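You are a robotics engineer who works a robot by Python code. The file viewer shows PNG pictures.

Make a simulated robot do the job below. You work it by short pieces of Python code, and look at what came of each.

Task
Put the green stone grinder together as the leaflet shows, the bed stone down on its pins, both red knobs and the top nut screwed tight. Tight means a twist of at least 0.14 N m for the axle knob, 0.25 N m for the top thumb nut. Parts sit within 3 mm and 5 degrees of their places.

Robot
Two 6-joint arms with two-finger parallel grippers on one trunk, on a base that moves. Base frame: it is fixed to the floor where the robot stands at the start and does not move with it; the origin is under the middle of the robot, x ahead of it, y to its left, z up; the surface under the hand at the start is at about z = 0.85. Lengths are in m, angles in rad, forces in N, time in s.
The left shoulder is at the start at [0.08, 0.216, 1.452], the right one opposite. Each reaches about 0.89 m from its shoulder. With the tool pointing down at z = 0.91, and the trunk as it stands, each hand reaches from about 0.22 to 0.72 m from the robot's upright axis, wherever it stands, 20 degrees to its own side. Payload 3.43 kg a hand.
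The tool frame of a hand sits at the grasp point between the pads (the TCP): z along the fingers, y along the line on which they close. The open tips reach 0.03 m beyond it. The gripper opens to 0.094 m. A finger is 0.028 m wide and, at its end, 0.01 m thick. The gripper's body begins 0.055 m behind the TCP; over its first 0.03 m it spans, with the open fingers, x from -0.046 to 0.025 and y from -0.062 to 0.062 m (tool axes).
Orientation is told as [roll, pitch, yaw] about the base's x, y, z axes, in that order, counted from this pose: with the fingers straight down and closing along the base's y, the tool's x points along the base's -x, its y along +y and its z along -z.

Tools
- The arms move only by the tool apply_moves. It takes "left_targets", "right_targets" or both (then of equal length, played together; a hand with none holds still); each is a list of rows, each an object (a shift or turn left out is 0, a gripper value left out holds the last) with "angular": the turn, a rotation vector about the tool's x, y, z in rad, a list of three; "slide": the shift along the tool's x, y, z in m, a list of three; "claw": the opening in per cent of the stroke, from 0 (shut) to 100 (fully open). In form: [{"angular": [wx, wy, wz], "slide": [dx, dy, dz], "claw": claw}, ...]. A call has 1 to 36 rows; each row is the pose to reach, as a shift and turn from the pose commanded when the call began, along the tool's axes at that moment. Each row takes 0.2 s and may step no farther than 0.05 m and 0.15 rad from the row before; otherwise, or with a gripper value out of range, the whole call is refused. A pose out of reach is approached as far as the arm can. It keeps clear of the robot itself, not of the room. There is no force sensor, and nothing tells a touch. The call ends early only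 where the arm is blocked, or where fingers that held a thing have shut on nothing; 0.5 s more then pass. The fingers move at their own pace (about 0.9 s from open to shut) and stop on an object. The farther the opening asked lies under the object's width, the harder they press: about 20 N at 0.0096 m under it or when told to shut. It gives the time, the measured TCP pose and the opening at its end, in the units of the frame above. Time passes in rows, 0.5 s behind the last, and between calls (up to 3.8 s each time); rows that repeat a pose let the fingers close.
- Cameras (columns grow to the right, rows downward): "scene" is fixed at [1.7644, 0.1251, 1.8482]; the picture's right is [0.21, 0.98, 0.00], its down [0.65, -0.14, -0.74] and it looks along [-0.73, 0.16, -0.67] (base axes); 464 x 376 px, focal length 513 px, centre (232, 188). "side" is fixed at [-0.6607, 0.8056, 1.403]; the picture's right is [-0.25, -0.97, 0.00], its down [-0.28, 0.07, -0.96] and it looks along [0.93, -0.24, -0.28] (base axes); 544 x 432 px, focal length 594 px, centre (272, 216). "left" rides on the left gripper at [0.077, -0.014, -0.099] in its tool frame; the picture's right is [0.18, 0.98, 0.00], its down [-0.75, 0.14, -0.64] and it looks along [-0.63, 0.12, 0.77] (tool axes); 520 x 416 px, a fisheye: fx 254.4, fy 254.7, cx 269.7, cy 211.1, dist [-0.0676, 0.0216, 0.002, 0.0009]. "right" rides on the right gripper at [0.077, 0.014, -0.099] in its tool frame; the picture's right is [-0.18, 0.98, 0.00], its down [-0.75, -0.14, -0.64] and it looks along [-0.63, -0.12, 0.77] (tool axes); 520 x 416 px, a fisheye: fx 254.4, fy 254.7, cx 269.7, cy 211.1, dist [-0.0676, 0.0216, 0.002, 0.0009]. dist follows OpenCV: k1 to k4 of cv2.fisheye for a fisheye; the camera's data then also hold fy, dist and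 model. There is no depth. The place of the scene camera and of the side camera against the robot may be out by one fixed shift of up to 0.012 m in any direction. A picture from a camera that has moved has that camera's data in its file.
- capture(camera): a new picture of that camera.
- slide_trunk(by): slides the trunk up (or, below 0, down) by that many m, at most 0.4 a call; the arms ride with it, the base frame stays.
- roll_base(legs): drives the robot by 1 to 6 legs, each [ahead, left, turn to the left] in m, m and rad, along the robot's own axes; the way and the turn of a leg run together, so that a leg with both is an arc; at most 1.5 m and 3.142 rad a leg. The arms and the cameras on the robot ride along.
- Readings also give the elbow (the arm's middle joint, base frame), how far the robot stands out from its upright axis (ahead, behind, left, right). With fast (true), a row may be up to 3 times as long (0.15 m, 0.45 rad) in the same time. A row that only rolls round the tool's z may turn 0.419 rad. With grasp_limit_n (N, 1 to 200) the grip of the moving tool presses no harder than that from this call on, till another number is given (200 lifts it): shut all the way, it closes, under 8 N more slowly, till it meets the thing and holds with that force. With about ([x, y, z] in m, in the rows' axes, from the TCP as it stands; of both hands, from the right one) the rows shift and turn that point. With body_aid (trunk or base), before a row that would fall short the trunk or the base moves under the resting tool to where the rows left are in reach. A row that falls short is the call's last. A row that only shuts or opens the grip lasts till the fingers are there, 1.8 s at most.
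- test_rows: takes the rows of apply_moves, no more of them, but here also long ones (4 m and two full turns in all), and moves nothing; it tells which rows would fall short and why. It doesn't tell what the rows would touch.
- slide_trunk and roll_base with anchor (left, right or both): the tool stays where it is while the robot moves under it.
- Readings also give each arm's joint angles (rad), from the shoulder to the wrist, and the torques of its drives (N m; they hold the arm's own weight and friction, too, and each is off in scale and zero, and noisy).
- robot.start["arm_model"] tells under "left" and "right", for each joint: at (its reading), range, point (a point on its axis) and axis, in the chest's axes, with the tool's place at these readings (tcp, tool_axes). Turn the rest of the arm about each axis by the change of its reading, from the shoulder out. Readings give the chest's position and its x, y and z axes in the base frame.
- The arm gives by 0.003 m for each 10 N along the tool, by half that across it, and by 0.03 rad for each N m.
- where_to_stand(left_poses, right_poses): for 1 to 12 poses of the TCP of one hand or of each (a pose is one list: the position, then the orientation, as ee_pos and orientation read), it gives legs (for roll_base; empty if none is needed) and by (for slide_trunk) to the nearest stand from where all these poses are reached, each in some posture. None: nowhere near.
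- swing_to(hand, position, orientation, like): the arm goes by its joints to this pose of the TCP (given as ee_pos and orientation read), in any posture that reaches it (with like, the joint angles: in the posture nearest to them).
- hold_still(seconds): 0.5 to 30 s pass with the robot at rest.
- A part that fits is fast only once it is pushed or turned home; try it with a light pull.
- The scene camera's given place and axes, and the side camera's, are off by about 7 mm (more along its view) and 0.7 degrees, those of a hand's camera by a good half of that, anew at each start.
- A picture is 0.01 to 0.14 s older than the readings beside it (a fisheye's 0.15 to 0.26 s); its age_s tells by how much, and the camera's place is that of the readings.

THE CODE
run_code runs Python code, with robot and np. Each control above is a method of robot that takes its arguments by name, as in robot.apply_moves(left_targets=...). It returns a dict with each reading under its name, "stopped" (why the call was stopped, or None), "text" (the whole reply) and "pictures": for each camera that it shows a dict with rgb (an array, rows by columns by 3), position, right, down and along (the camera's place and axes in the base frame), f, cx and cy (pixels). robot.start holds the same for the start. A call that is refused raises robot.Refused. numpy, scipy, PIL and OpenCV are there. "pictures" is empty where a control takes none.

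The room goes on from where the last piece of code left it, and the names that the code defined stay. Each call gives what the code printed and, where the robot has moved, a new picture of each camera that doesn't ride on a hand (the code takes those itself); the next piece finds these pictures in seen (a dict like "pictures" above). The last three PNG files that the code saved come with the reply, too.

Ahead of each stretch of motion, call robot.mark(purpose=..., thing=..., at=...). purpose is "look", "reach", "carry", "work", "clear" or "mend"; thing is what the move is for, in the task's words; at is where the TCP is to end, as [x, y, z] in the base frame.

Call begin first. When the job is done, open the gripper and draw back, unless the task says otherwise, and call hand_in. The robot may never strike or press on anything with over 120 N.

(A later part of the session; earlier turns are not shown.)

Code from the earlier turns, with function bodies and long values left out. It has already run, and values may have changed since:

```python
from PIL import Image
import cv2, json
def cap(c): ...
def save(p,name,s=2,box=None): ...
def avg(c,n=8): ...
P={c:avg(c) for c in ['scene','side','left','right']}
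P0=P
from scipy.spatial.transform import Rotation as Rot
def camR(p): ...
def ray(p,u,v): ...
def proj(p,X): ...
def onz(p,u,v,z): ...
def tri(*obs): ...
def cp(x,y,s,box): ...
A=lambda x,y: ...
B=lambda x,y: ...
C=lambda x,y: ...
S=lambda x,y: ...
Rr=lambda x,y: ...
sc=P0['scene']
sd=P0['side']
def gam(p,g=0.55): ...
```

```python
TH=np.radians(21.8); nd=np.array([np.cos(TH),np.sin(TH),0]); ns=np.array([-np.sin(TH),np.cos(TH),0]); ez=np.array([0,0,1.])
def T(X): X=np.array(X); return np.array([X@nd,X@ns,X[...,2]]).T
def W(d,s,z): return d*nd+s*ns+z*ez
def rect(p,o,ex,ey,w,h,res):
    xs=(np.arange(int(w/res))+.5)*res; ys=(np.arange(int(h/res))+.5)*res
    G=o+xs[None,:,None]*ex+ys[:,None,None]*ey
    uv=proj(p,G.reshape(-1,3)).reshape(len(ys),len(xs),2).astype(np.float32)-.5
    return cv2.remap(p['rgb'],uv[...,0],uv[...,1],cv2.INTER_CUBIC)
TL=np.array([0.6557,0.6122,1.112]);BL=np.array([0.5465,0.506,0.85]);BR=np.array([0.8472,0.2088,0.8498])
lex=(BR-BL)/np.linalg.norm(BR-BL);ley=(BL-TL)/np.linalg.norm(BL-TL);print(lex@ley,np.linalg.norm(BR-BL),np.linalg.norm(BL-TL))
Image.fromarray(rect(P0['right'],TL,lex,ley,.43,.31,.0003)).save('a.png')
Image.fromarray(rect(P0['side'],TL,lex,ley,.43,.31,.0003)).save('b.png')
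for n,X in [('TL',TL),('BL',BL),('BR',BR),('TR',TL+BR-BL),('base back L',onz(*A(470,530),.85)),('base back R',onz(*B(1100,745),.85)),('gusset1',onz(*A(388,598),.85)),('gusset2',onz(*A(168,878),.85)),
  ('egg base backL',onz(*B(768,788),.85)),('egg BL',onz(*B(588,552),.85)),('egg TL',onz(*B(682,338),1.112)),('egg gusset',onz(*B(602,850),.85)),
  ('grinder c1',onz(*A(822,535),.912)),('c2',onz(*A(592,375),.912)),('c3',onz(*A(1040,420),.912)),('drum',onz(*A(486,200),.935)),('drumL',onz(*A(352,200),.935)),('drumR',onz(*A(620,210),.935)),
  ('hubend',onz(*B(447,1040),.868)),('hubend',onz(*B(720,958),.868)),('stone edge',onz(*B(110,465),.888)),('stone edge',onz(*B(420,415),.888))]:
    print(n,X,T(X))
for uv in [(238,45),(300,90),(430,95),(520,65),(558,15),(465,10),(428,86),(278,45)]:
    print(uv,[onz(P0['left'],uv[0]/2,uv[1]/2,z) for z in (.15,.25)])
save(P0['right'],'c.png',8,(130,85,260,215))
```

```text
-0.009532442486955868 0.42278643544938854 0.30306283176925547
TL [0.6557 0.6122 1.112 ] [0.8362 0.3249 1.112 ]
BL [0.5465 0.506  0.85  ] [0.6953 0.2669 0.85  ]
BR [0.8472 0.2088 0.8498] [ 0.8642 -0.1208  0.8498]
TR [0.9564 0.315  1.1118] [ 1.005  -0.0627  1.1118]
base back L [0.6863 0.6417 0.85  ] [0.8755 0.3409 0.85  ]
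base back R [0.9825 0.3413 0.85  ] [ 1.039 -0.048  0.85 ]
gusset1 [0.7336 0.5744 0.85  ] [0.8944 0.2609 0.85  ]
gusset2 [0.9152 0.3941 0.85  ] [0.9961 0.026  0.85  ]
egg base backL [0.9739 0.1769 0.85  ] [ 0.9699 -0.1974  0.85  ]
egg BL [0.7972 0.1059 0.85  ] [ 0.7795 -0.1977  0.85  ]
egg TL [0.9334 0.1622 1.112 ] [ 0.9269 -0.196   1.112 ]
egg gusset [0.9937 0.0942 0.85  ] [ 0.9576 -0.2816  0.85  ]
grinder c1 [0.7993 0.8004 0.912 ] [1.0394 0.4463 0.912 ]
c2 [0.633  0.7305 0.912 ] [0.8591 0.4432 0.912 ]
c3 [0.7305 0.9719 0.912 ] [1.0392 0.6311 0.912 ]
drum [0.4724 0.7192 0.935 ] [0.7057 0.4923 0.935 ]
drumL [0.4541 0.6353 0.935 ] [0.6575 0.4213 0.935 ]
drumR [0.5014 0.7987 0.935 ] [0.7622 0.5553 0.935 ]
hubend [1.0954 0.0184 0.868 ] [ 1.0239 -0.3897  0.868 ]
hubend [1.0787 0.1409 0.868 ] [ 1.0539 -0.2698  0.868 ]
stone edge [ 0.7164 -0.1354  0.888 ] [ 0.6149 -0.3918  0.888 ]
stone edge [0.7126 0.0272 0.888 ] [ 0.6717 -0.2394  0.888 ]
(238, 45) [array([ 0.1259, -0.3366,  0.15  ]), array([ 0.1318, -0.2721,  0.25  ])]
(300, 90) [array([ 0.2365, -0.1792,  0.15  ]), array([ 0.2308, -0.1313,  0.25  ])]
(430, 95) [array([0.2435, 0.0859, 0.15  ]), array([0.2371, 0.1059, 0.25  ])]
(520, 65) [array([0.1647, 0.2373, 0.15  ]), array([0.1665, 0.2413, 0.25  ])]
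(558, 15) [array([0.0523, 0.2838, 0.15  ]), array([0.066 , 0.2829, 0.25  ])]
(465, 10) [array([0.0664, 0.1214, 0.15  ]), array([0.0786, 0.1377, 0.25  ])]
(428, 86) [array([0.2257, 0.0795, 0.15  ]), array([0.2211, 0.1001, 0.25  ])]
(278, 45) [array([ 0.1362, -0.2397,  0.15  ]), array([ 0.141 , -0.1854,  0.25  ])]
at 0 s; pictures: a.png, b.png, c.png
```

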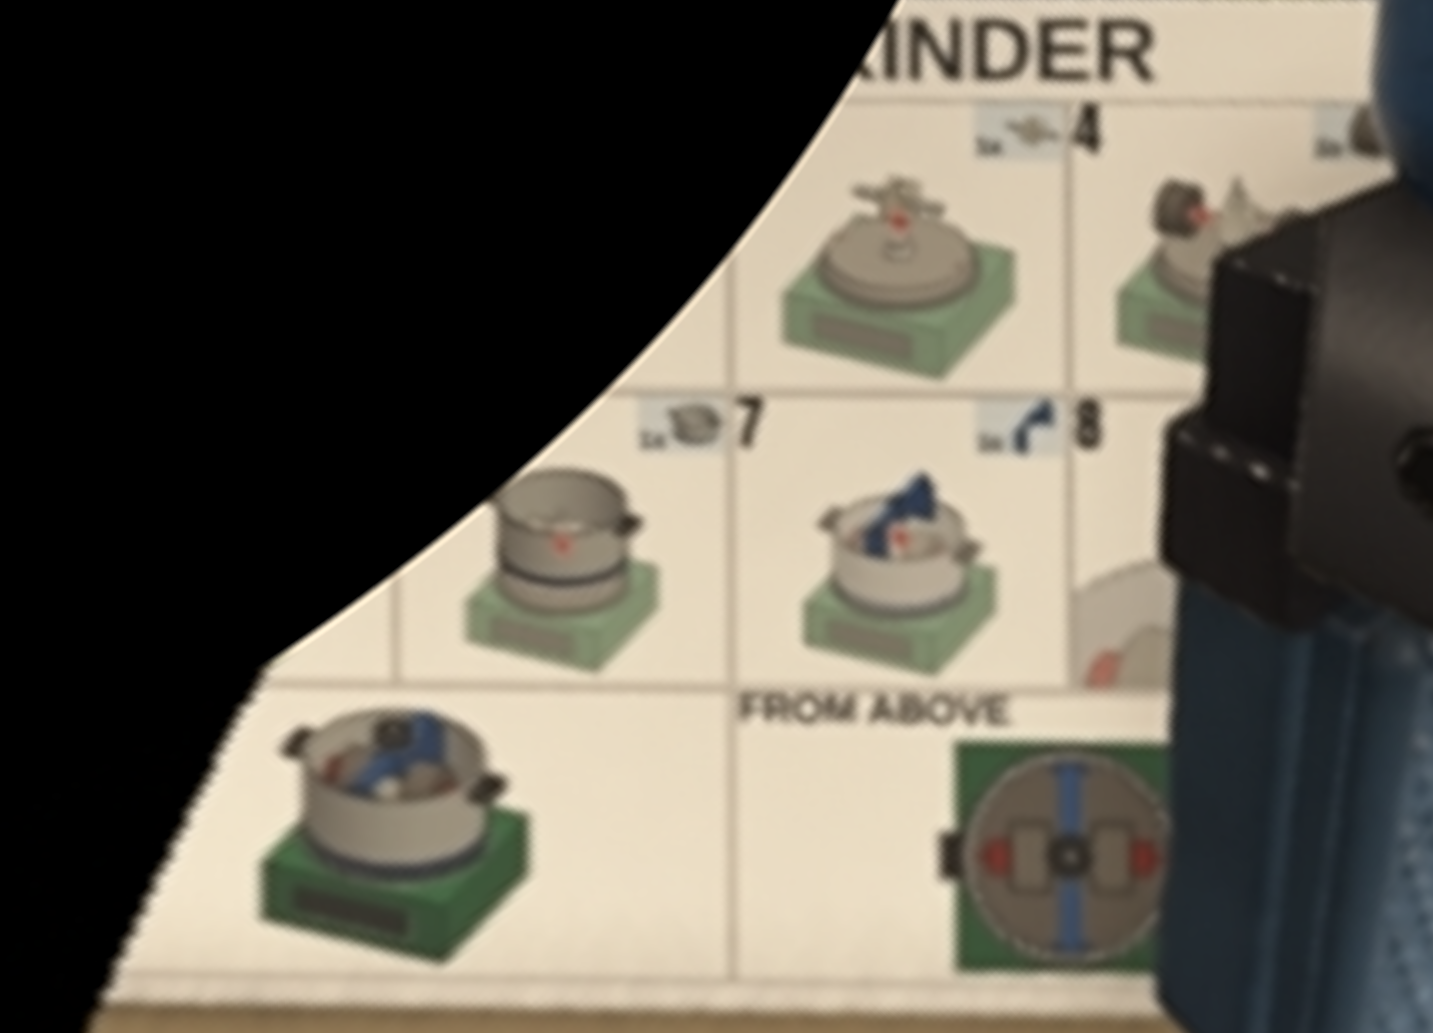

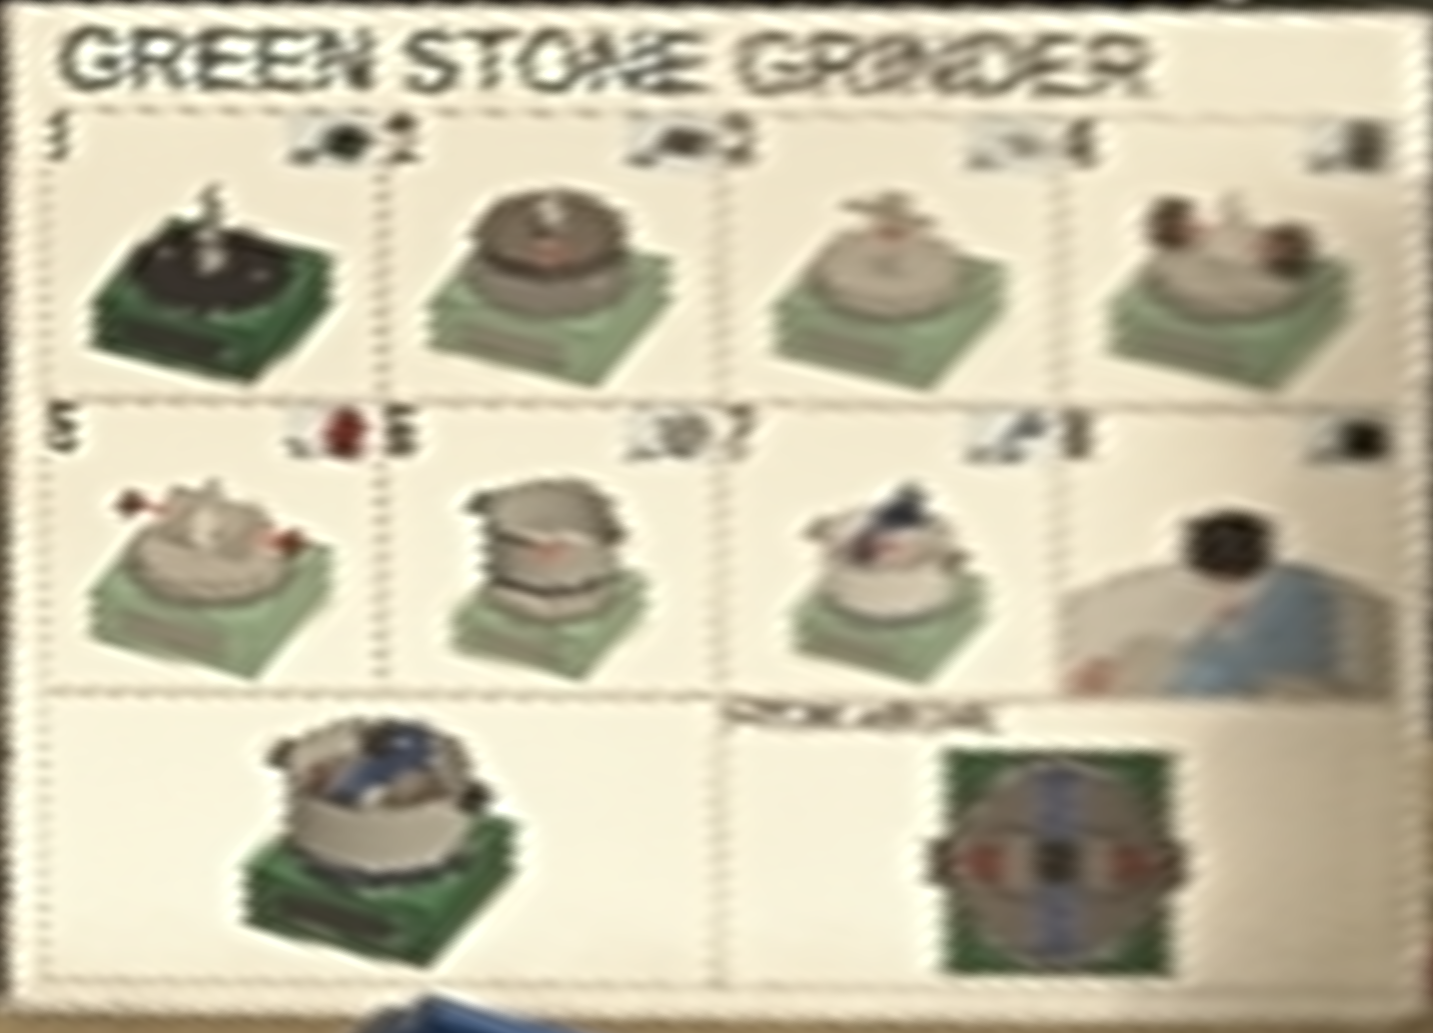

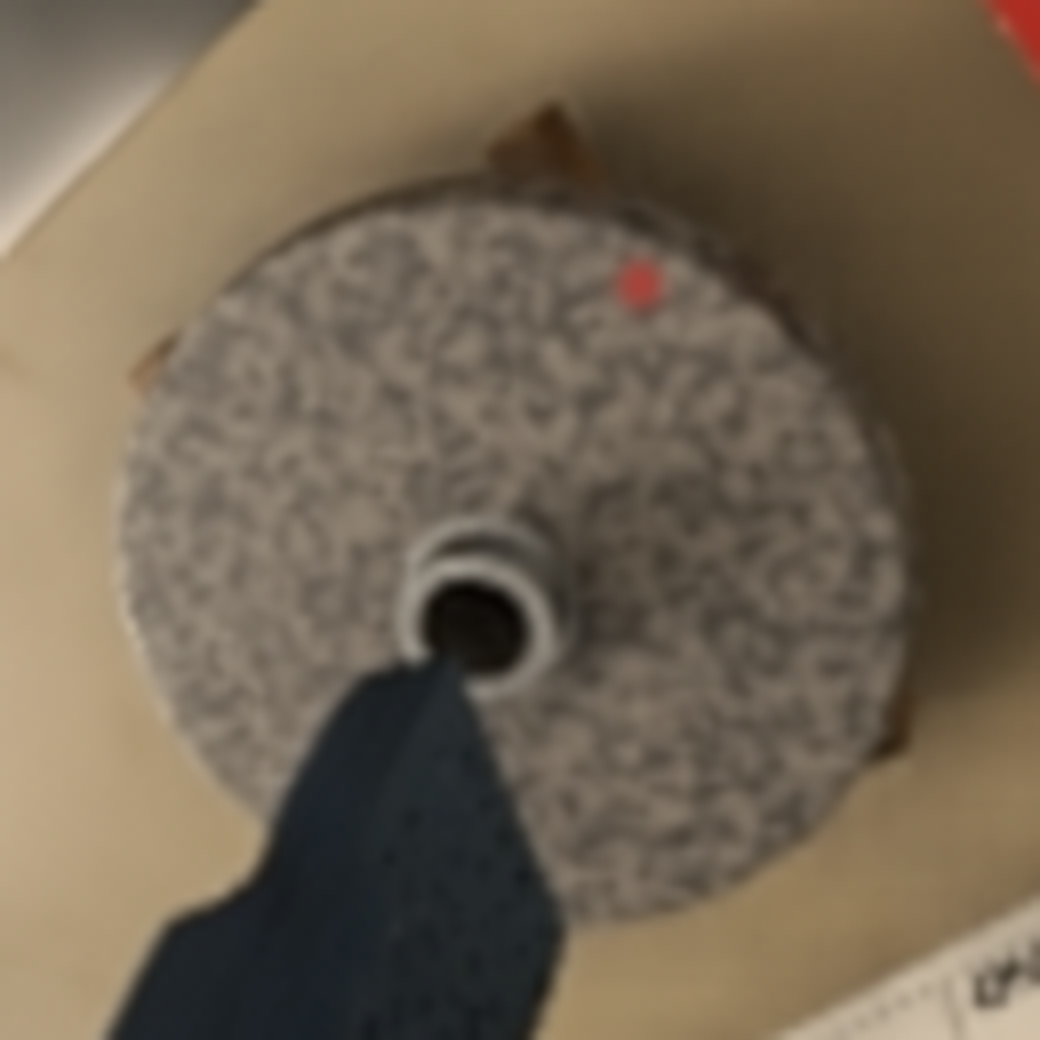

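```python
for uv in [(0,164),(96,240),(50,204)]:
    print('counter floor',uv,T(onz(sd,*uv,0)))
for uv in [(243,152),(372,138),(0,88),(120,120)]:
    print('counter top',uv,[T(onz(sd,*uv,z)) for z in (.85,.92)])
AM=robot.start['arm_model']
def rv(w): return Rot.from_rotvec(np.array(w,float)).as_matrix()
R0=np.diag([-1.,1,-1])
def o2R(o): return Rot.from_euler('xyz',o).as_matrix()@R0
def R2o(R): return Rot.from_matrix(R@R0.T).as_euler('xyz')
def rod(a,t):
    K=np.array([[0,-a[2],a[1]],[a[2],0,-a[0]],[-a[1],a[0],0]]);return np.eye(3)+np.sin(t)*K+(1-np.cos(t))*K@K
AMn={h:{k:np.array(v,float) for k,v in AM[h].items()} for h in AM}
JJ=[0,1,3,4,5,6]
def fk(h,q):
    m=AMn[h];R=np.eye(3);t=np.zeros(3);pts=[];ax=[]
    for i in JJ:
        a=m['axis'][i]/np.linalg.norm(m['axis'][i]);p=m['point'][i]
        pts.append(R@p+t);ax.append(R@a)
        Ri=rod(a,q[i]-m['at'][i]);t=t+R@(p-Ri@p);R=R@Ri
    return R@m['tcp']+t,R@m['tool_axes'].T,np.array(pts),np.array(ax)
def jac(h,q):
    p,R,pts,ax=fk(h,q);return np.vstack([np.cross(ax,p-pts).T,ax.T])
def ik(h,p,R,q0,it=60):
    q=np.array(q0,float)
    for i in range(it):
        pc,Rc,pts,ax=fk(h,q);e=np.r_[p-pc,Rot.from_matrix(R@Rc.T).as_rotvec()]
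        if np.abs(e).max()<1e-5:break
        J=np.vstack([np.cross(ax,pc-pts).T,ax.T]);dq=J.T@np.linalg.solve(J@J.T+1e-5*np.eye(6),e)
        q[JJ]+=dq*min(1,.3/np.abs(dq).max())
    rg=AMn[h]['range'];mar=min(np.minimum(q-rg[:,0],rg[:,1]-q)[JJ])
    return q,np.abs(e).max(),mar
def Rz(a): return rod([0,0,1],a)
def tochest(st,p,R):  # st=(x,y,heading,z)
    Rb=Rz(st[2]);return Rb.T@(np.array(p)-[st[0],st[1],st[3]]),Rb.T@R
def stand(d,s,hd,z=1.452): w=W(d,s,0);return (w[0],w[1],TH+np.radians(hd),z)
def down(yawT): return Rz(TH+np.radians(yawT))@R0    # yaw relative to table's d axis
def frame(z,x):
    z=np.array(z,float);z/=np.linalg.norm(z);x=np.array(x,float);x=x-z*(x@z);x/=np.linalg.norm(x);return np.c_[x,np.cross(z,x),z]
def chk(h,st,p,R,q0=None,name=''):
    pc,Rc=tochest(st,p,R)
    if q0 is None: q0=[0,.4,0,1.2,0,-1.6,0]
    p0,Ra,_,_=fk(h,q0);w=Rot.from_matrix(Rc@Ra.T).as_rotvec();q=q0
    for t in np.linspace(0,1,6)[1:]: q,e,mar=ik(h,p0+(pc-p0)*t,rv(w*t)@Ra,q)
    pts=fk(h,q)[2]@Rz(st[2]).T+[st[0],st[1],st[3]]
    print(f'{name:10s}',h,np.round(q[JJ],2),'err %.4f mar %.2f'%(e,mar),'elbow',np.round(T(pts[2]),2),'wrist',np.round(T(pts[4]),2))
    return q
for st in [stand(1.45,.38,180),stand(1.45,.38,180,1.5),stand(1.44,.40,170,1.45),stand(1.40,.44,180,1.45)]:
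    print(st)
    chk('left',st,W(.948,.536,1.09),down(180),name='stone hi')
    chk('left',st,W(.948,.536,.98),down(180),name='stone lo')
    chk('left',st,W(1.034,-.329,.89),down(180+76),name='hub')
    chk('left',st,W(1.032,-.189,.89),down(180+45),name='roller2')
    chk('left',st,W(.891,-.161,.882),down(180+30),name='knob2')
    chk('left',st,W(.948,.536-.11,.976),frame(ns,ez),name='L side')
    chk('right',st,W(.948,.536+.12,.976),frame(-ns,ez),name='R side')
    chk('right',st,W(.954,.375,.882),down(180),name='knob1')
```

```text
counter floor (0, 164) [ 7.1419 -0.4608  0.    ]
counter floor (96, 240) [ 3.7687 -0.3835  0.    ]
counter floor (50, 204) [ 4.9797 -0.4074  0.    ]
counter top (243, 152) [array([ 2.218 , -0.6633,  0.85  ]), array([ 1.8975, -0.4536,  0.92  ])]
counter top (372, 138) [array([ 2.1523, -1.5273,  0.85  ]), array([ 1.84  , -1.2082,  0.92  ])]
counter top (0, 88) [array([ 7.4815, -0.6386,  0.85  ]), array([ 6.4947, -0.4321,  0.92  ])]
counter top (120, 120) [array([ 3.8042, -0.6471,  0.85  ]), array([ 3.2829, -0.4395,  0.92  ])]
(np.float64(1.2051846714682353), np.float64(0.8913079757625877), np.float64(3.522074430524557), 1.452)
stone hi   left [-0.72  0.69  1.32  0.   -2.    0.72] err 0.0000 mar 0.00 elbow [1.18 0.34 1.2 ] wrist [0.95 0.54 1.3 ]
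stone lo   left [-0.72  0.63  1.07  0.   -1.7   0.72] err 0.0000 mar 0.31 elbow [1.19 0.32 1.18] wrist [0.95 0.54 1.19]
hub        left [ 0.97  0.9   0.29 -0.   -1.19  0.35] err 0.0115 mar 0.25 elbow [ 1.2  -0.09  1.25] wrist [ 1.04 -0.32  1.1 ]
roller2    left [ 0.81  0.39  1.19 -0.   -1.57 -0.02] err 0.0000 mar 0.43 elbow [1.25 0.04 1.13] wrist [ 1.03 -0.19  1.1 ]
knob2      left [ 0.6   0.92  0.18 -0.   -1.11 -0.07] err 0.0008 mar 0.15 elbow [ 1.11 -0.01  1.26] wrist [ 0.89 -0.16  1.09]
L side     left [-0.13  0.29  0.95  1.61 -1.44  1.23] err 0.0000 mar 0.56 elbow [1.23 0.18 1.12] wrist [0.95 0.22 0.98]
R side     right [ 0.56  0.58  0.49  1.27 -2.07  0.99] err 0.0057 mar -0.06 elbow [1.18 0.72 1.17] wrist [0.96 0.86 0.98]
knob1      right [-0.49  0.33  1.25  0.   -1.58  0.49] err 0.0000 mar 0.43 elbow [1.23 0.52 1.12] wrist [0.95 0.37 1.09]
(np.float64(1.2051846714682353), np.float64(0.8913079757625877), np.float64(3.522074430524557), 1.5)
stone hi   left [-0.72  0.65  1.23  0.   -1.88  0.72] err 0.0000 mar 0.13 elbow [1.18 0.33 1.23] wrist [0.95 0.54 1.3 ]
stone lo   left [-0.72  0.64  0.9   0.   -1.54  0.72] err 0.0000 mar 0.47 elbow [1.19 0.33 1.23] wrist [0.95 0.54 1.19]
hub        left [ 0.97  0.95  0.05 -0.   -1.    0.35] err 0.0268 mar 0.02 elbow [ 1.19 -0.1   1.32] wrist [ 1.05 -0.3   1.12]
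roller2    left [ 0.81  0.42  0.98 -0.   -1.4  -0.02] err 0.0000 mar 0.61 elbow [1.24 0.03 1.18] wrist [ 1.03 -0.19  1.1 ]
knob2      left [ 0.6   0.73  0.47 -0.   -1.2  -0.07] err 0.0187 mar 0.44 elbow [1.15 0.01 1.25] wrist [ 0.91 -0.15  1.11]
L side     left [-0.13  0.43  0.53  1.65 -1.46  0.96] err 0.0000 mar 0.50 elbow [1.19 0.19 1.19] wrist [0.95 0.22 0.98]
R side     right [ 0.56  0.73  0.07  1.12 -1.99  0.69] err 0.0429 mar 0.02 elbow [1.14 0.74 1.25] wrist [0.97 0.85 1.01]
knob1      right [-0.49  0.36  1.04  0.   -1.41  0.49] err 0.0000 mar 0.60 elbow [1.23 0.52 1.17] wrist [0.95 0.37 1.09]
(np.float64(1.1884724564884215), np.float64(0.9061640139447036), np.float64(3.347541505325124), 1.45)
stone hi   left [-0.55  0.53  1.61  0.   -2.14  0.73] err 0.0000 mar -0.13 elbow [1.16 0.34 1.16] wrist [0.95 0.54 1.3 ]
stone lo   left [-0.55  0.44  1.4   0.   -1.84  0.73] err 0.0000 mar 0.17 elbow [1.18 0.33 1.14] wrist [0.95 0.54 1.19]
hub        left [ 1.25  0.85  0.4  -0.   -1.26  0.26] err 0.0150 mar 0.37 elbow [ 1.18 -0.06  1.24] wrist [ 1.04 -0.31  1.11]
roller2    left [ 1.1   0.38  1.2  -0.   -1.58 -0.14] err 0.0000 mar 0.42 elbow [1.22 0.07 1.13] wrist [ 1.03 -0.19  1.1 ]
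knob2      left [ 0.87  0.72  0.6  -0.   -1.32 -0.17] err 0.0000 mar 0.57 elbow [1.12 0.03 1.2 ] wrist [ 0.89 -0.16  1.09]
L side     left [ 0.12  0.12  1.19  1.58 -1.52  1.31] err 0.0000 mar 0.49 elbow [1.24 0.21 1.09] wrist [0.95 0.22 0.98]
R side     right [ 0.31  0.7   0.26  1.27 -1.97  0.9 ] err 0.0144 mar 0.04 elbow [1.17 0.75 1.2 ] wrist [0.96 0.86 0.98]
knob1      right [-0.69  0.47  1.04  0.   -1.51  0.51] err 0.0000 mar 0.50 elbow [1.23 0.53 1.14] wrist [0.95 0.37 1.09]
(np.float64(1.1364783099911755), np.float64(0.9284487335979306), np.float64(3.522074430524557), 1.45)
stone hi   left [-0.7   0.49  1.68  0.   -2.17  0.7 ] err 0.0000 mar -0.16 elbow [1.17 0.35 1.15] wrist [0.95 0.54 1.3 ]
stone lo   left [-0.7   0.39  1.48  0.   -1.86  0.7 ] err 0.0000 mar 0.14 elbow [1.19 0.33 1.13] wrist [0.95 0.54 1.19]
hub        left [ 1.09  0.95  0.21 -0.   -1.16  0.23] err 0.0311 mar 0.17 elbow [ 1.17 -0.06  1.27] wrist [ 1.05 -0.3   1.11]
roller2    left [ 0.96  0.44  1.11 -0.   -1.55 -0.18] err 0.0000 mar 0.45 elbow [1.21 0.07 1.14] wrist [ 1.03 -0.19  1.1 ]
knob2      left [ 0.73  0.83  0.38 -0.   -1.21 -0.21] err 0.0000 mar 0.35 elbow [1.1  0.03 1.23] wrist [ 0.89 -0.16  1.09]
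L side     left [ 0.01  0.11  1.2   1.57 -1.58  1.31] err 0.0000 mar 0.43 elbow [1.25 0.22 1.09] wrist [0.95 0.22 0.98]
R side     right [ 0.5   0.28  0.97  1.4  -2.05  1.2 ] err 0.0000 mar -0.04 elbow [1.2  0.72 1.11] wrist [0.95 0.86 0.98]
knob1      right [-0.65  0.3   1.3   0.   -1.6   0.65] err 0.0000 mar 0.41 elbow [1.21 0.57 1.12] wrist [0.95 0.37 1.09]
at 0 s; pictures: none, as the robot has not moved
```

```python
from scipy.spatial.transform import Slerp
from scipy.ndimage import uniform_filter1d
H=['left','right']
cmd={};claw={'left':100.,'right':100.};LOG=[];last=robot.start
def sync(r,hands=H):
    global last
    last=r
    for h in hands: cmd[h]=(np.array(r[h+'_ee_pos'],float),o2R(r[h+'_orientation']))
sync(robot.start)
def pct(w): return float(np.clip(w/0.094*100,0,100))
def dense(h,wps,v,w,blend):
    ps=[cmd[h][0]];Rs=[cmd[h][1]];cs=[claw[h]];ts=[0.]
    for wp in wps:
        p=ps[-1] if wp[0] is None else np.array(wp[0],float);R=Rs[-1] if len(wp)<2 or wp[1] is None else wp[1]
        c=cs[-1] if len(wp)<3 or wp[2] is None else wp[2]; vv=wp[3] if len(wp)>3 else v
        dt=max(np.linalg.norm(p-ps[-1])/vv,Rot.from_matrix(Rs[-1].T@R).magnitude()/w,1e-3)
        ps.append(p);Rs.append(R);cs.append(c);ts.append(ts[-1]+dt)
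    ts=np.array(ts);b=min(blend,ts[-1]);tt=np.arange(-b/2,ts[-1]+b/2+.02,.02);tc=np.clip(tt,0,ts[-1])
    Pp=np.c_[[np.interp(tc,ts,np.array(ps)[:,k]) for k in range(3)]].T;Cc=np.interp(tc,ts,cs)
    Q=Slerp(ts,Rot.from_matrix(np.array(Rs)))(tc).as_quat()
    for i in range(1,len(Q)):
        if Q[i]@Q[i-1]<0:Q[i]*=-1
    k=max(1,int(b/.02))|1
    X=np.c_[Pp,Q,Cc];Xf=uniform_filter1d(X,k,axis=0,mode='nearest');Xf[-1]=X[-1]
    return Xf,ts[-1]+b
def plan(left=None,right=None,v=.04,w=.135,blend=2.):
    D={h:dense(h,x,v,w,blend) for h,x in (('left',left),('right',right)) if x}
    n=max(1,int(np.ceil(max(d[1] for d in D.values())-1e-6)));out={}
    for h,(X,_) in D.items():
        idx=np.round(np.arange(1,n+1)/n*(len(X)-1)).astype(int)
        out[h]=[(X[i,:3],Rot.from_quat(X[i,3:7]).as_matrix(),float(np.clip(X[i,7],0,100))) for i in idx]
    return out
def rows(h,poses):
    p0,Ra=cmd[h];o=[]
    for p,R,c in poses:
        d={'slide':(Ra.T@(p-p0)).tolist(),'angular':Rot.from_matrix(Ra.T@R).as_rotvec().tolist()}
        if abs(c-claw[h])>1e-3 or any('claw' in x for x in o): d['claw']=round(c,2)
        o.append(d)
    return o
def chest(r=None):
    r=r or last;return np.array(r['chest position']),np.array(r['chest axes']).T
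def sim(pl,pr=True):
    cpos,cR=chest()
    for h,poses in pl.items():
        q=np.array(last[h+'_joint angles']);worst=9;we=0
        for p,R,c in poses:
            q,e,mar=ik(h,cR.T@(p-cpos),cR.T@R,q);worst=min(worst,mar);we=max(we,e)
        if pr: print('sim',h,len(poses),'rows, end q',np.round(q[JJ],2),'worst margin %.2f err %.4f'%(worst,we))
def test(pl):
    sim(pl)
    st=int(np.ceil(len(list(pl.values())[0])/36))
    r=robot.test_rows(**{h+'_targets':rows(h,ps[::-1][::st][::-1]) for h,ps in pl.items()});print(r['text'][:700]);return r
def show(hands=H):
    for h in hands:
        p=np.array(last[h+'_ee_pos']);R=o2R(last[h+'_orientation'])
        print(h,'T',T(p),'meas-cmd mm',np.round(T(p-cmd[h][0])*1e3,1),'rot mrad',np.round(T(Rot.from_matrix(R@cmd[h][1].T).as_rotvec())*1e3,1),'open',last[h+'_opening'],'q',np.array(last[h+'_joint angles'])[JJ],'tau',np.array(last[h+'_joint torques'])[JJ])
def run(pl,quiet=False,**kw):
    global last
    n=len(list(pl.values())[0])
    for a in range(0,n,36):
        r=robot.apply_moves(**{h+'_targets':rows(h,ps[a:a+36]) for h,ps in pl.items()},**kw);last=r
        for h,ps in pl.items():
            p,R,c=ps[a:a+36][-1];cmd[h]=(p.copy(),R.copy());claw[h]=c
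        LOG.append((dict(cmd),{k:v for k,v in r.items() if k!='pictures'}))
        if r['stopped']:
            print('STOPPED',r['stopped'],r['text']);show(list(pl));sync(r,list(pl));raise RuntimeError('stopped')
    if not quiet: show(list(pl))
    return r
def move(left=None,right=None,v=.04,w=.135,blend=2.,quiet=False,**kw): return run(plan(left,right,v,w,blend),quiet,**kw)
def mark(p,t,at): robot.mark(purpose=p,thing=t,at=[round(float(x),4) for x in at])
pl=plan(left=[([.38,.2,1.04],),([.545,-.055,1.04],R0)],right=[([.50,-.24,1.11],),([.36,-.30,1.05],R0)])
test(pl)
```

```text
sim left 15 rows, end q [-0.53  0.58  1.35  0.   -1.93  0.53] worst margin -0.18 err 0.0000
sim right 15 rows, end q [ 0.29 -0.04  2.28  0.   -2.24 -0.29] worst margin -0.31 err 0.0000
left hand would fall short: row 2, 3, 4, 5, 6, 7, 8, 9, 10, 11, 12, 13, 14, 15 (row 2: joint 5 at its end (1 is at the shoulder); short by 0.025 m and 0.0 rad; the last pose is in reach with the trunk moved by 0.05 m; with body_aid the robot looks for a place from which the rows are in reach)
right hand would fall short: row 3, 4, 5, 6, 7, 8, 9, 10, 11, 12, 13, 14, 15 (row 3: joint 5 at its end (1 is at the shoulder); short by 0.005 m and 0.0 rad; no clear posture reaches the last pose from here; it does with the base -0.212 m ahead and 0.212 to the left; it does with the tool turned by [0.0, -0.262, 0.0] rad about the base axes; with body_aid the robot looks for a place from which the rows
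at 0 s; pictures: scene, side
```

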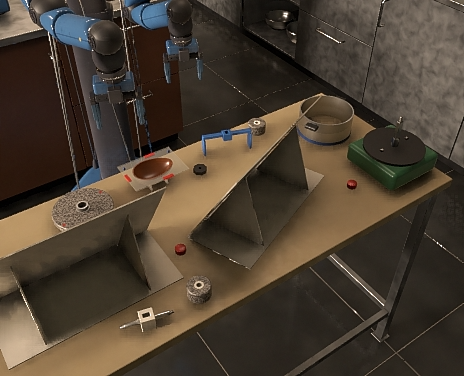

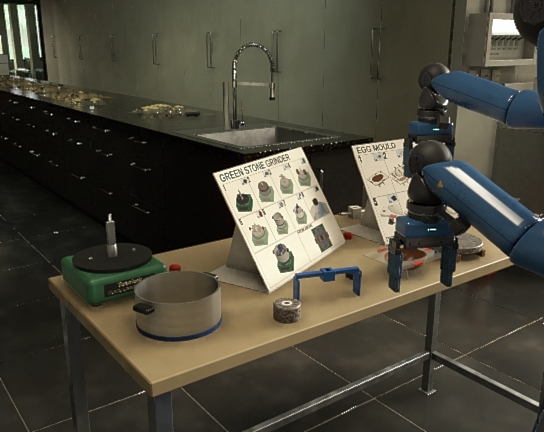

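```python
pl=plan(left=[([.36,.23,1.0],),([.535,-.055,1.01],R0)],right=[([.56,-.20,1.04],),([.45,-.28,1.0],R0)])
r=test(pl)
```

```text
sim left 14 rows, end q [-0.54  0.53  1.33  0.   -1.86  0.54] worst margin -0.06 err 0.0000
sim right 14 rows, end q [ 0.17  0.11  1.93  0.   -2.04 -0.17] worst margin -0.04 err 0.0000
left hand would fall short: row 2, 3, 4, 5, 6, 7, 8, 9, 10 (row 2: joint 5 at its end (1 is at the shoulder); short by 0.01 m and 0.0 rad; the last pose is in reach with the trunk moved by 0.05 m; with body_aid the robot looks for a place from which the rows are in reach)
right hand would fall short: row 6, 7, 8, 9, 10, 11, 12, 13, 14 (row 6: joint 5 at its end (1 is at the shoulder); short by 0.029 m and 0.0 rad; the last pose is in reach with the trunk moved by 0.05 m; with body_aid the robot looks for a place from which the rows are in reach)
at 0 s; pictures: scene, side
```

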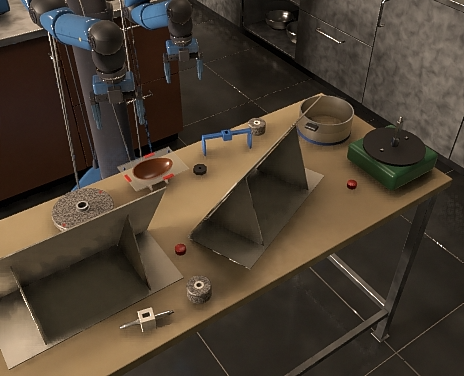

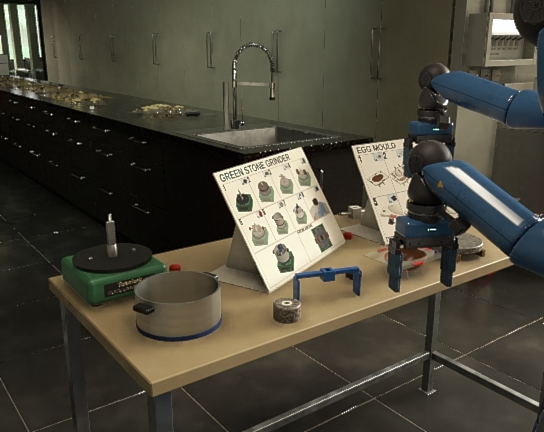

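```python
mark('reach','bed stone',[.705,-.055,1.0])
r=robot.slide_trunk(by=0.055);sync(r);print(r['text'])
pl=plan(left=[([.36,.23,1.005],),([.525,-.055,1.0],R0)],right=[([.56,-.20,1.05],),([.47,-.28,1.015],R0)])
r=test(pl)
if 'short' not in r['text']:
    run(pl)
    V1={c:avg(c,4) for c in ['left','right']}
    r=robot.roll_base(legs=[[0.18,0,0]]);sync(r);print(r['text'])
    V2={c:avg(c,4) for c in ['left','right','scene','side']}
    save(V1['left'],'a.png',2);save(V2['left'],'b.png',2);save(V2['right'],'c.png',2)
```

```text
clock: 1.3
left_ee_pos: [0.2606, 0.2892, 1.0547]
left_orientation: [0.0, 0.0, -0.001]
left_opening: 0.0939
left_joint angles: [0.391, -0.403, 0.0, 2.414, 0.0, -2.011, -0.391]
left_joint torques: [0.02, 1.27, 0.13, 6.43, 0.03, -0.09, -0.02]
left_elbow: [-0.0204, 0.1718, 1.1602]
right_ee_pos: [0.6464, 0.0777, 1.1693]
right_orientation: [0.001, 0.003, 0.0]
right_opening: 0.0942
right_joint angles: [-0.478, 0.974, 0.0, 0.848, 0.0, -1.822, 0.478]
right_joint torques: [-0.96, 23.44, 0.19, 5.45, -0.03, 0.08, 0.31]
right_elbow: [0.3674, -0.0676, 1.3327]
trunk travel left (down, up): [-0.838, 0.002]
robot x, y, heading: [-0.0018, 0.0001, -0.0]
stands out: [0.698, 0.332, 0.352, 0.31]
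chest position: [0.0001, 0.0004, 1.5071]
chest axes: [[1.0, 0.0, -0.0004], [0.0, 1.0, -0.0001], [0.0004, 0.0001, 1.0]]
sim left 14 rows, end q [-0.55  0.48  1.21 -0.   -1.69  0.55] worst margin 0.01 err 0.0000
sim right 14 rows, end q [ 0.16  0.13  1.77  0.   -1.9  -0.16] worst margin 0.05 err 0.0000
every row is in reach
left T [ 0.4657 -0.2457  1.0001] meas-cmd mm [-1.3  0.3  0.1] rot mrad [ 0.  0. -1.] open 0.0939 q [-0.546  0.478  1.223  0.    -1.703  0.546] tau [ 0.3  16.12  6.6   0.14  0.09 -0.05]
right T [ 0.3335 -0.4333  1.0151] meas-cmd mm [1.1 1.2 0.1] rot mrad [ 1.3  0.6 -0. ] open 0.0942 q [ 0.162  0.127  1.78   0.    -1.908 -0.162] tau [-1.17 11.24  5.47 -0.14  0.15  0.39]
clock: 7.0
left_ee_pos: [0.6951, -0.0534, 1.003]
left_orientation: [0.0, -0.004, 0.001]
left_opening: 0.0939
left_joint angles: [-0.546, 0.476, 0.0, 1.227, 0.0, -1.703, 0.546]
left_joint torques: [0.1, 16.19, 0.08, 6.61, 0.0, 0.06, 0.02]
left_elbow: [0.421, 0.1151, 1.2016]
right_ee_pos: [0.6426, -0.2783, 1.0152]
right_orientation: [0.001, -0.001, 0.002]
right_opening: 0.0942
right_joint angles: [0.162, 0.129, 0.0, 1.78, 0.0, -1.909, -0.162]
right_joint torques: [-0.47, 11.61, 0.29, 5.47, -0.02, 0.27, 0.29]
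right_elbow: [0.3346, -0.2317, 1.1523]
trunk travel left (down, up): [-0.837, 0.003]
robot x, y, heading: [0.1714, 0.0003, 0.006]
stands out: [0.574, 0.332, 0.312, 0.341]
chest position: [0.1715, 0.0001, 1.5052]
chest axes: [[1.0, 0.0018, 0.0014], [-0.0018, 1.0, 0.0001], [-0.0014, -0.0001, 1.0]]
at 7 s; pictures: scene, side, a.png, b.png, c.png
```

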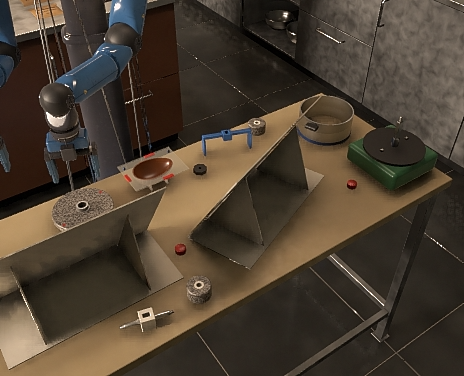

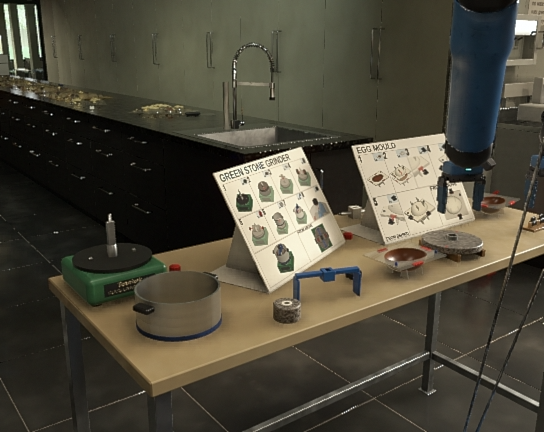

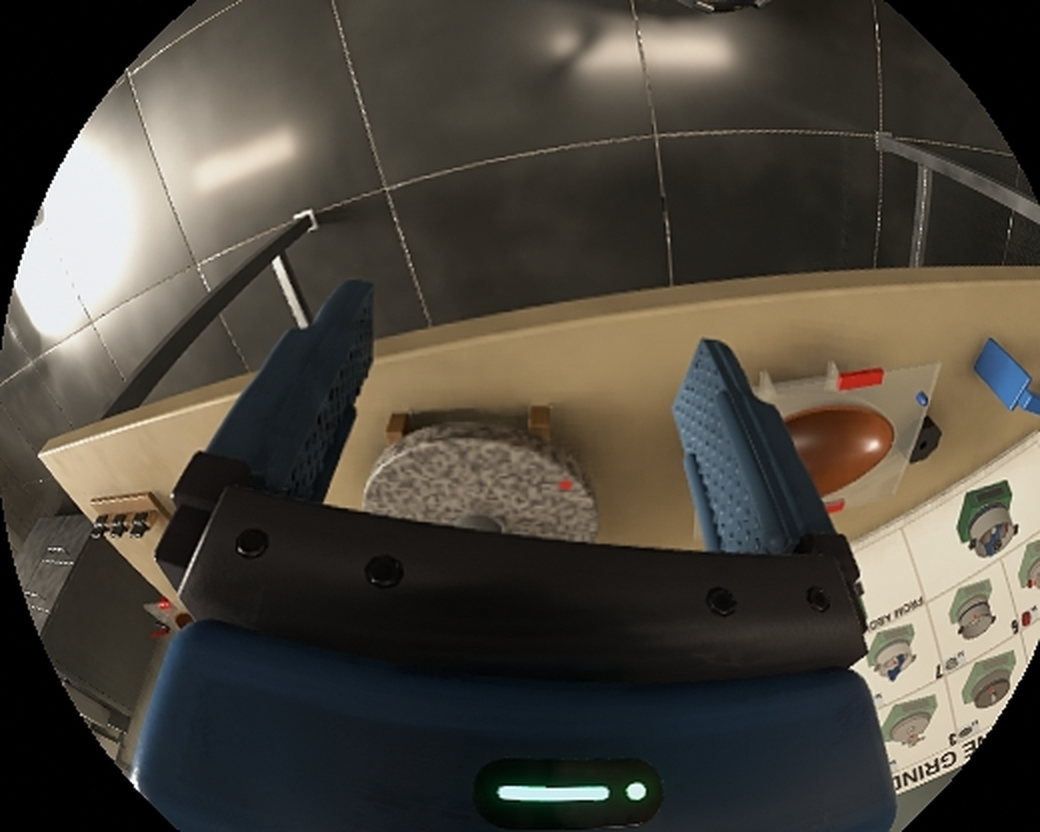

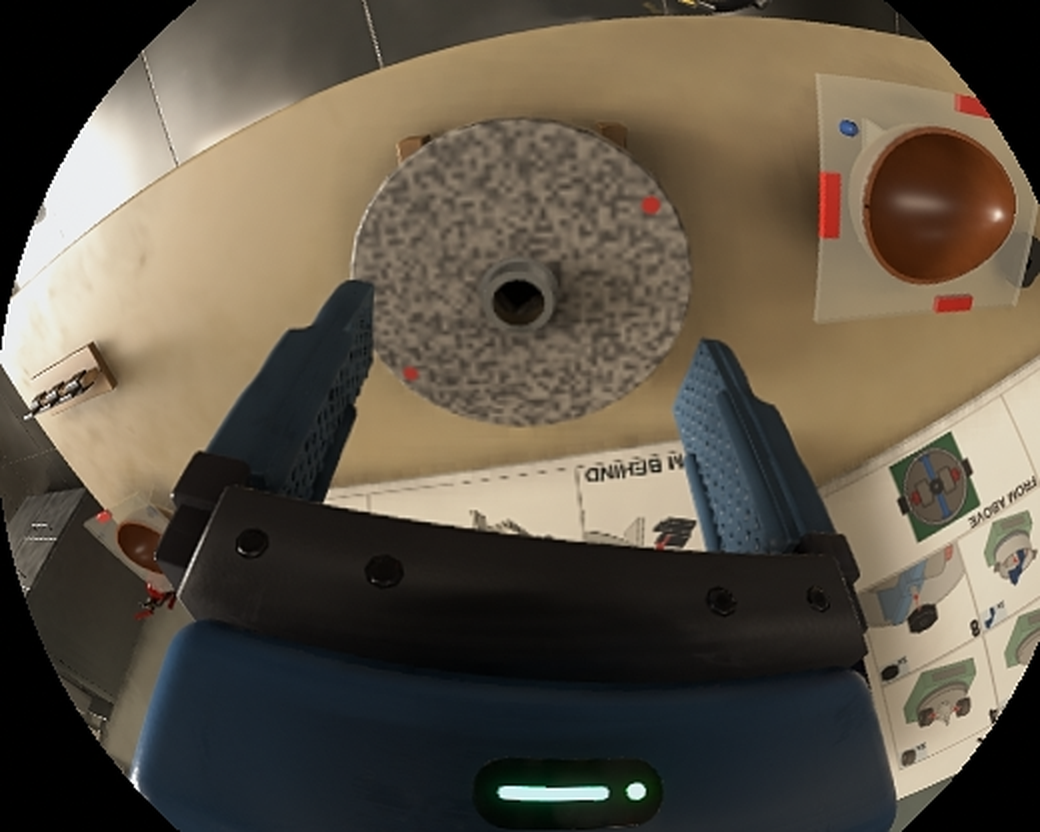

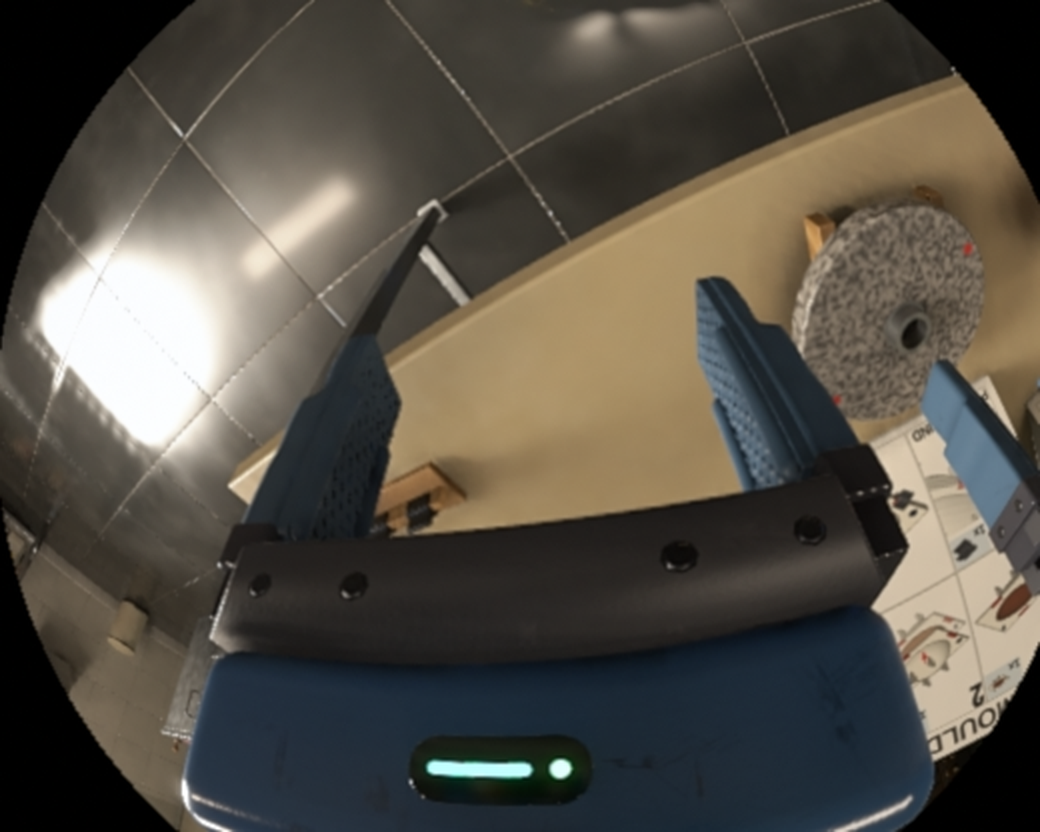

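```python
from PIL import ImageDraw
def zoom(p,box,s,g=1.,lines=(),pts=(),grid=0):
    q=gam(p,g) if g!=1 else p
    im=Image.fromarray(q['rgb']).crop(box);im=im.resize((int(im.width*s),int(im.height*s)),Image.BICUBIC);d=ImageDraw.Draw(im)
    for L in lines:
        uv=(proj(p,L)-box[:2])*s;d.line([tuple(x) for x in uv],fill=(0,255,0),width=1)
    for X in pts:
        x,y=(proj(p,X)[0]-box[:2])*s;d.line([(x-5,y),(x+5,y)],fill=(255,255,0));d.line([(x,y-5),(x,y+5)],fill=(255,255,0))
    return im
def tile(ims,name,cols=None):
    cols=cols or len(ims);w=max(i.width for i in ims);h=max(i.height for i in ims)
    o=Image.new('RGB',(w*cols,h*int(np.ceil(len(ims)/cols))))
    for k,i in enumerate(ims):o.paste(i,(k%cols*w,k//cols*h))
    o.save(name)
def circ(c,r,n=ez,k=48):
    n=np.array(n,float);a=np.cross(n,[.3,.5,.81]);a/=np.linalg.norm(a);b=np.cross(n,a);t=np.linspace(0,2*np.pi,k+1)[:,None]
    return np.array(c)+r*(np.cos(t)*a+np.sin(t)*b)
def setpose(p,pos,R):
    q=dict(p);q['position']=pos;q['right'],q['down'],q['along']=R.T;return q
NOM={}
for h in H:
    p=V2[h];Rt=o2R(last[h+'_orientation']);NOM[h]=(Rt.T@(p['position']-last[h+'_ee_pos']),Rt.T@camR(p));print(NOM[h])
    p=P0[h];Rt=o2R(robot.start[h+'_orientation']);print(Rt.T@(p['position']-robot.start[h+'_ee_pos']),Rt.T@camR(p))
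def fingers(o): return [np.array([[-.014,y,-.03],[-.014,y,.03],[.014,y,.03],[.014,y,-.03]]) for y in (-o/2,o/2)]
for h,n in (('left','a.png'),('right','b.png')):
    pt=setpose(V2[h],*NOM[h])
    tile([zoom(pt,(110,120,220,310),6,.6,fingers(.094)),zoom(pt,(320,120,430,310),6,.6,fingers(.094))],n)
tile([zoom(V2['side'],(410,190,500,270),8),zoom(V2['right'],(390,80,520,220),5)],'c.png')
```

```text
(array([ 0.0758, -0.0142, -0.0994]), array([[ 0.1826, -0.7552, -0.6294],
       [ 0.9832,  0.1402,  0.1171],
       [-0.0001, -0.6402,  0.7682]]))
[ 0.0772 -0.0149 -0.1   ] [[ 0.1858 -0.7547 -0.6291]
 [ 0.9826  0.1428  0.119 ]
 [-0.0001 -0.6402  0.7681]]
(array([ 0.0801,  0.0141, -0.1023]), array([[-0.1841, -0.7538, -0.6309],
       [ 0.9828, -0.1408, -0.1186],
       [ 0.0007, -0.642 ,  0.7668]]))
[ 0.0786  0.0149 -0.0983] [[-0.183  -0.7529 -0.6323]
 [ 0.9831 -0.1392 -0.119 ]
 [ 0.0017 -0.6434  0.7655]]
at 7 s; pictures: a.png, b.png, c.png
```

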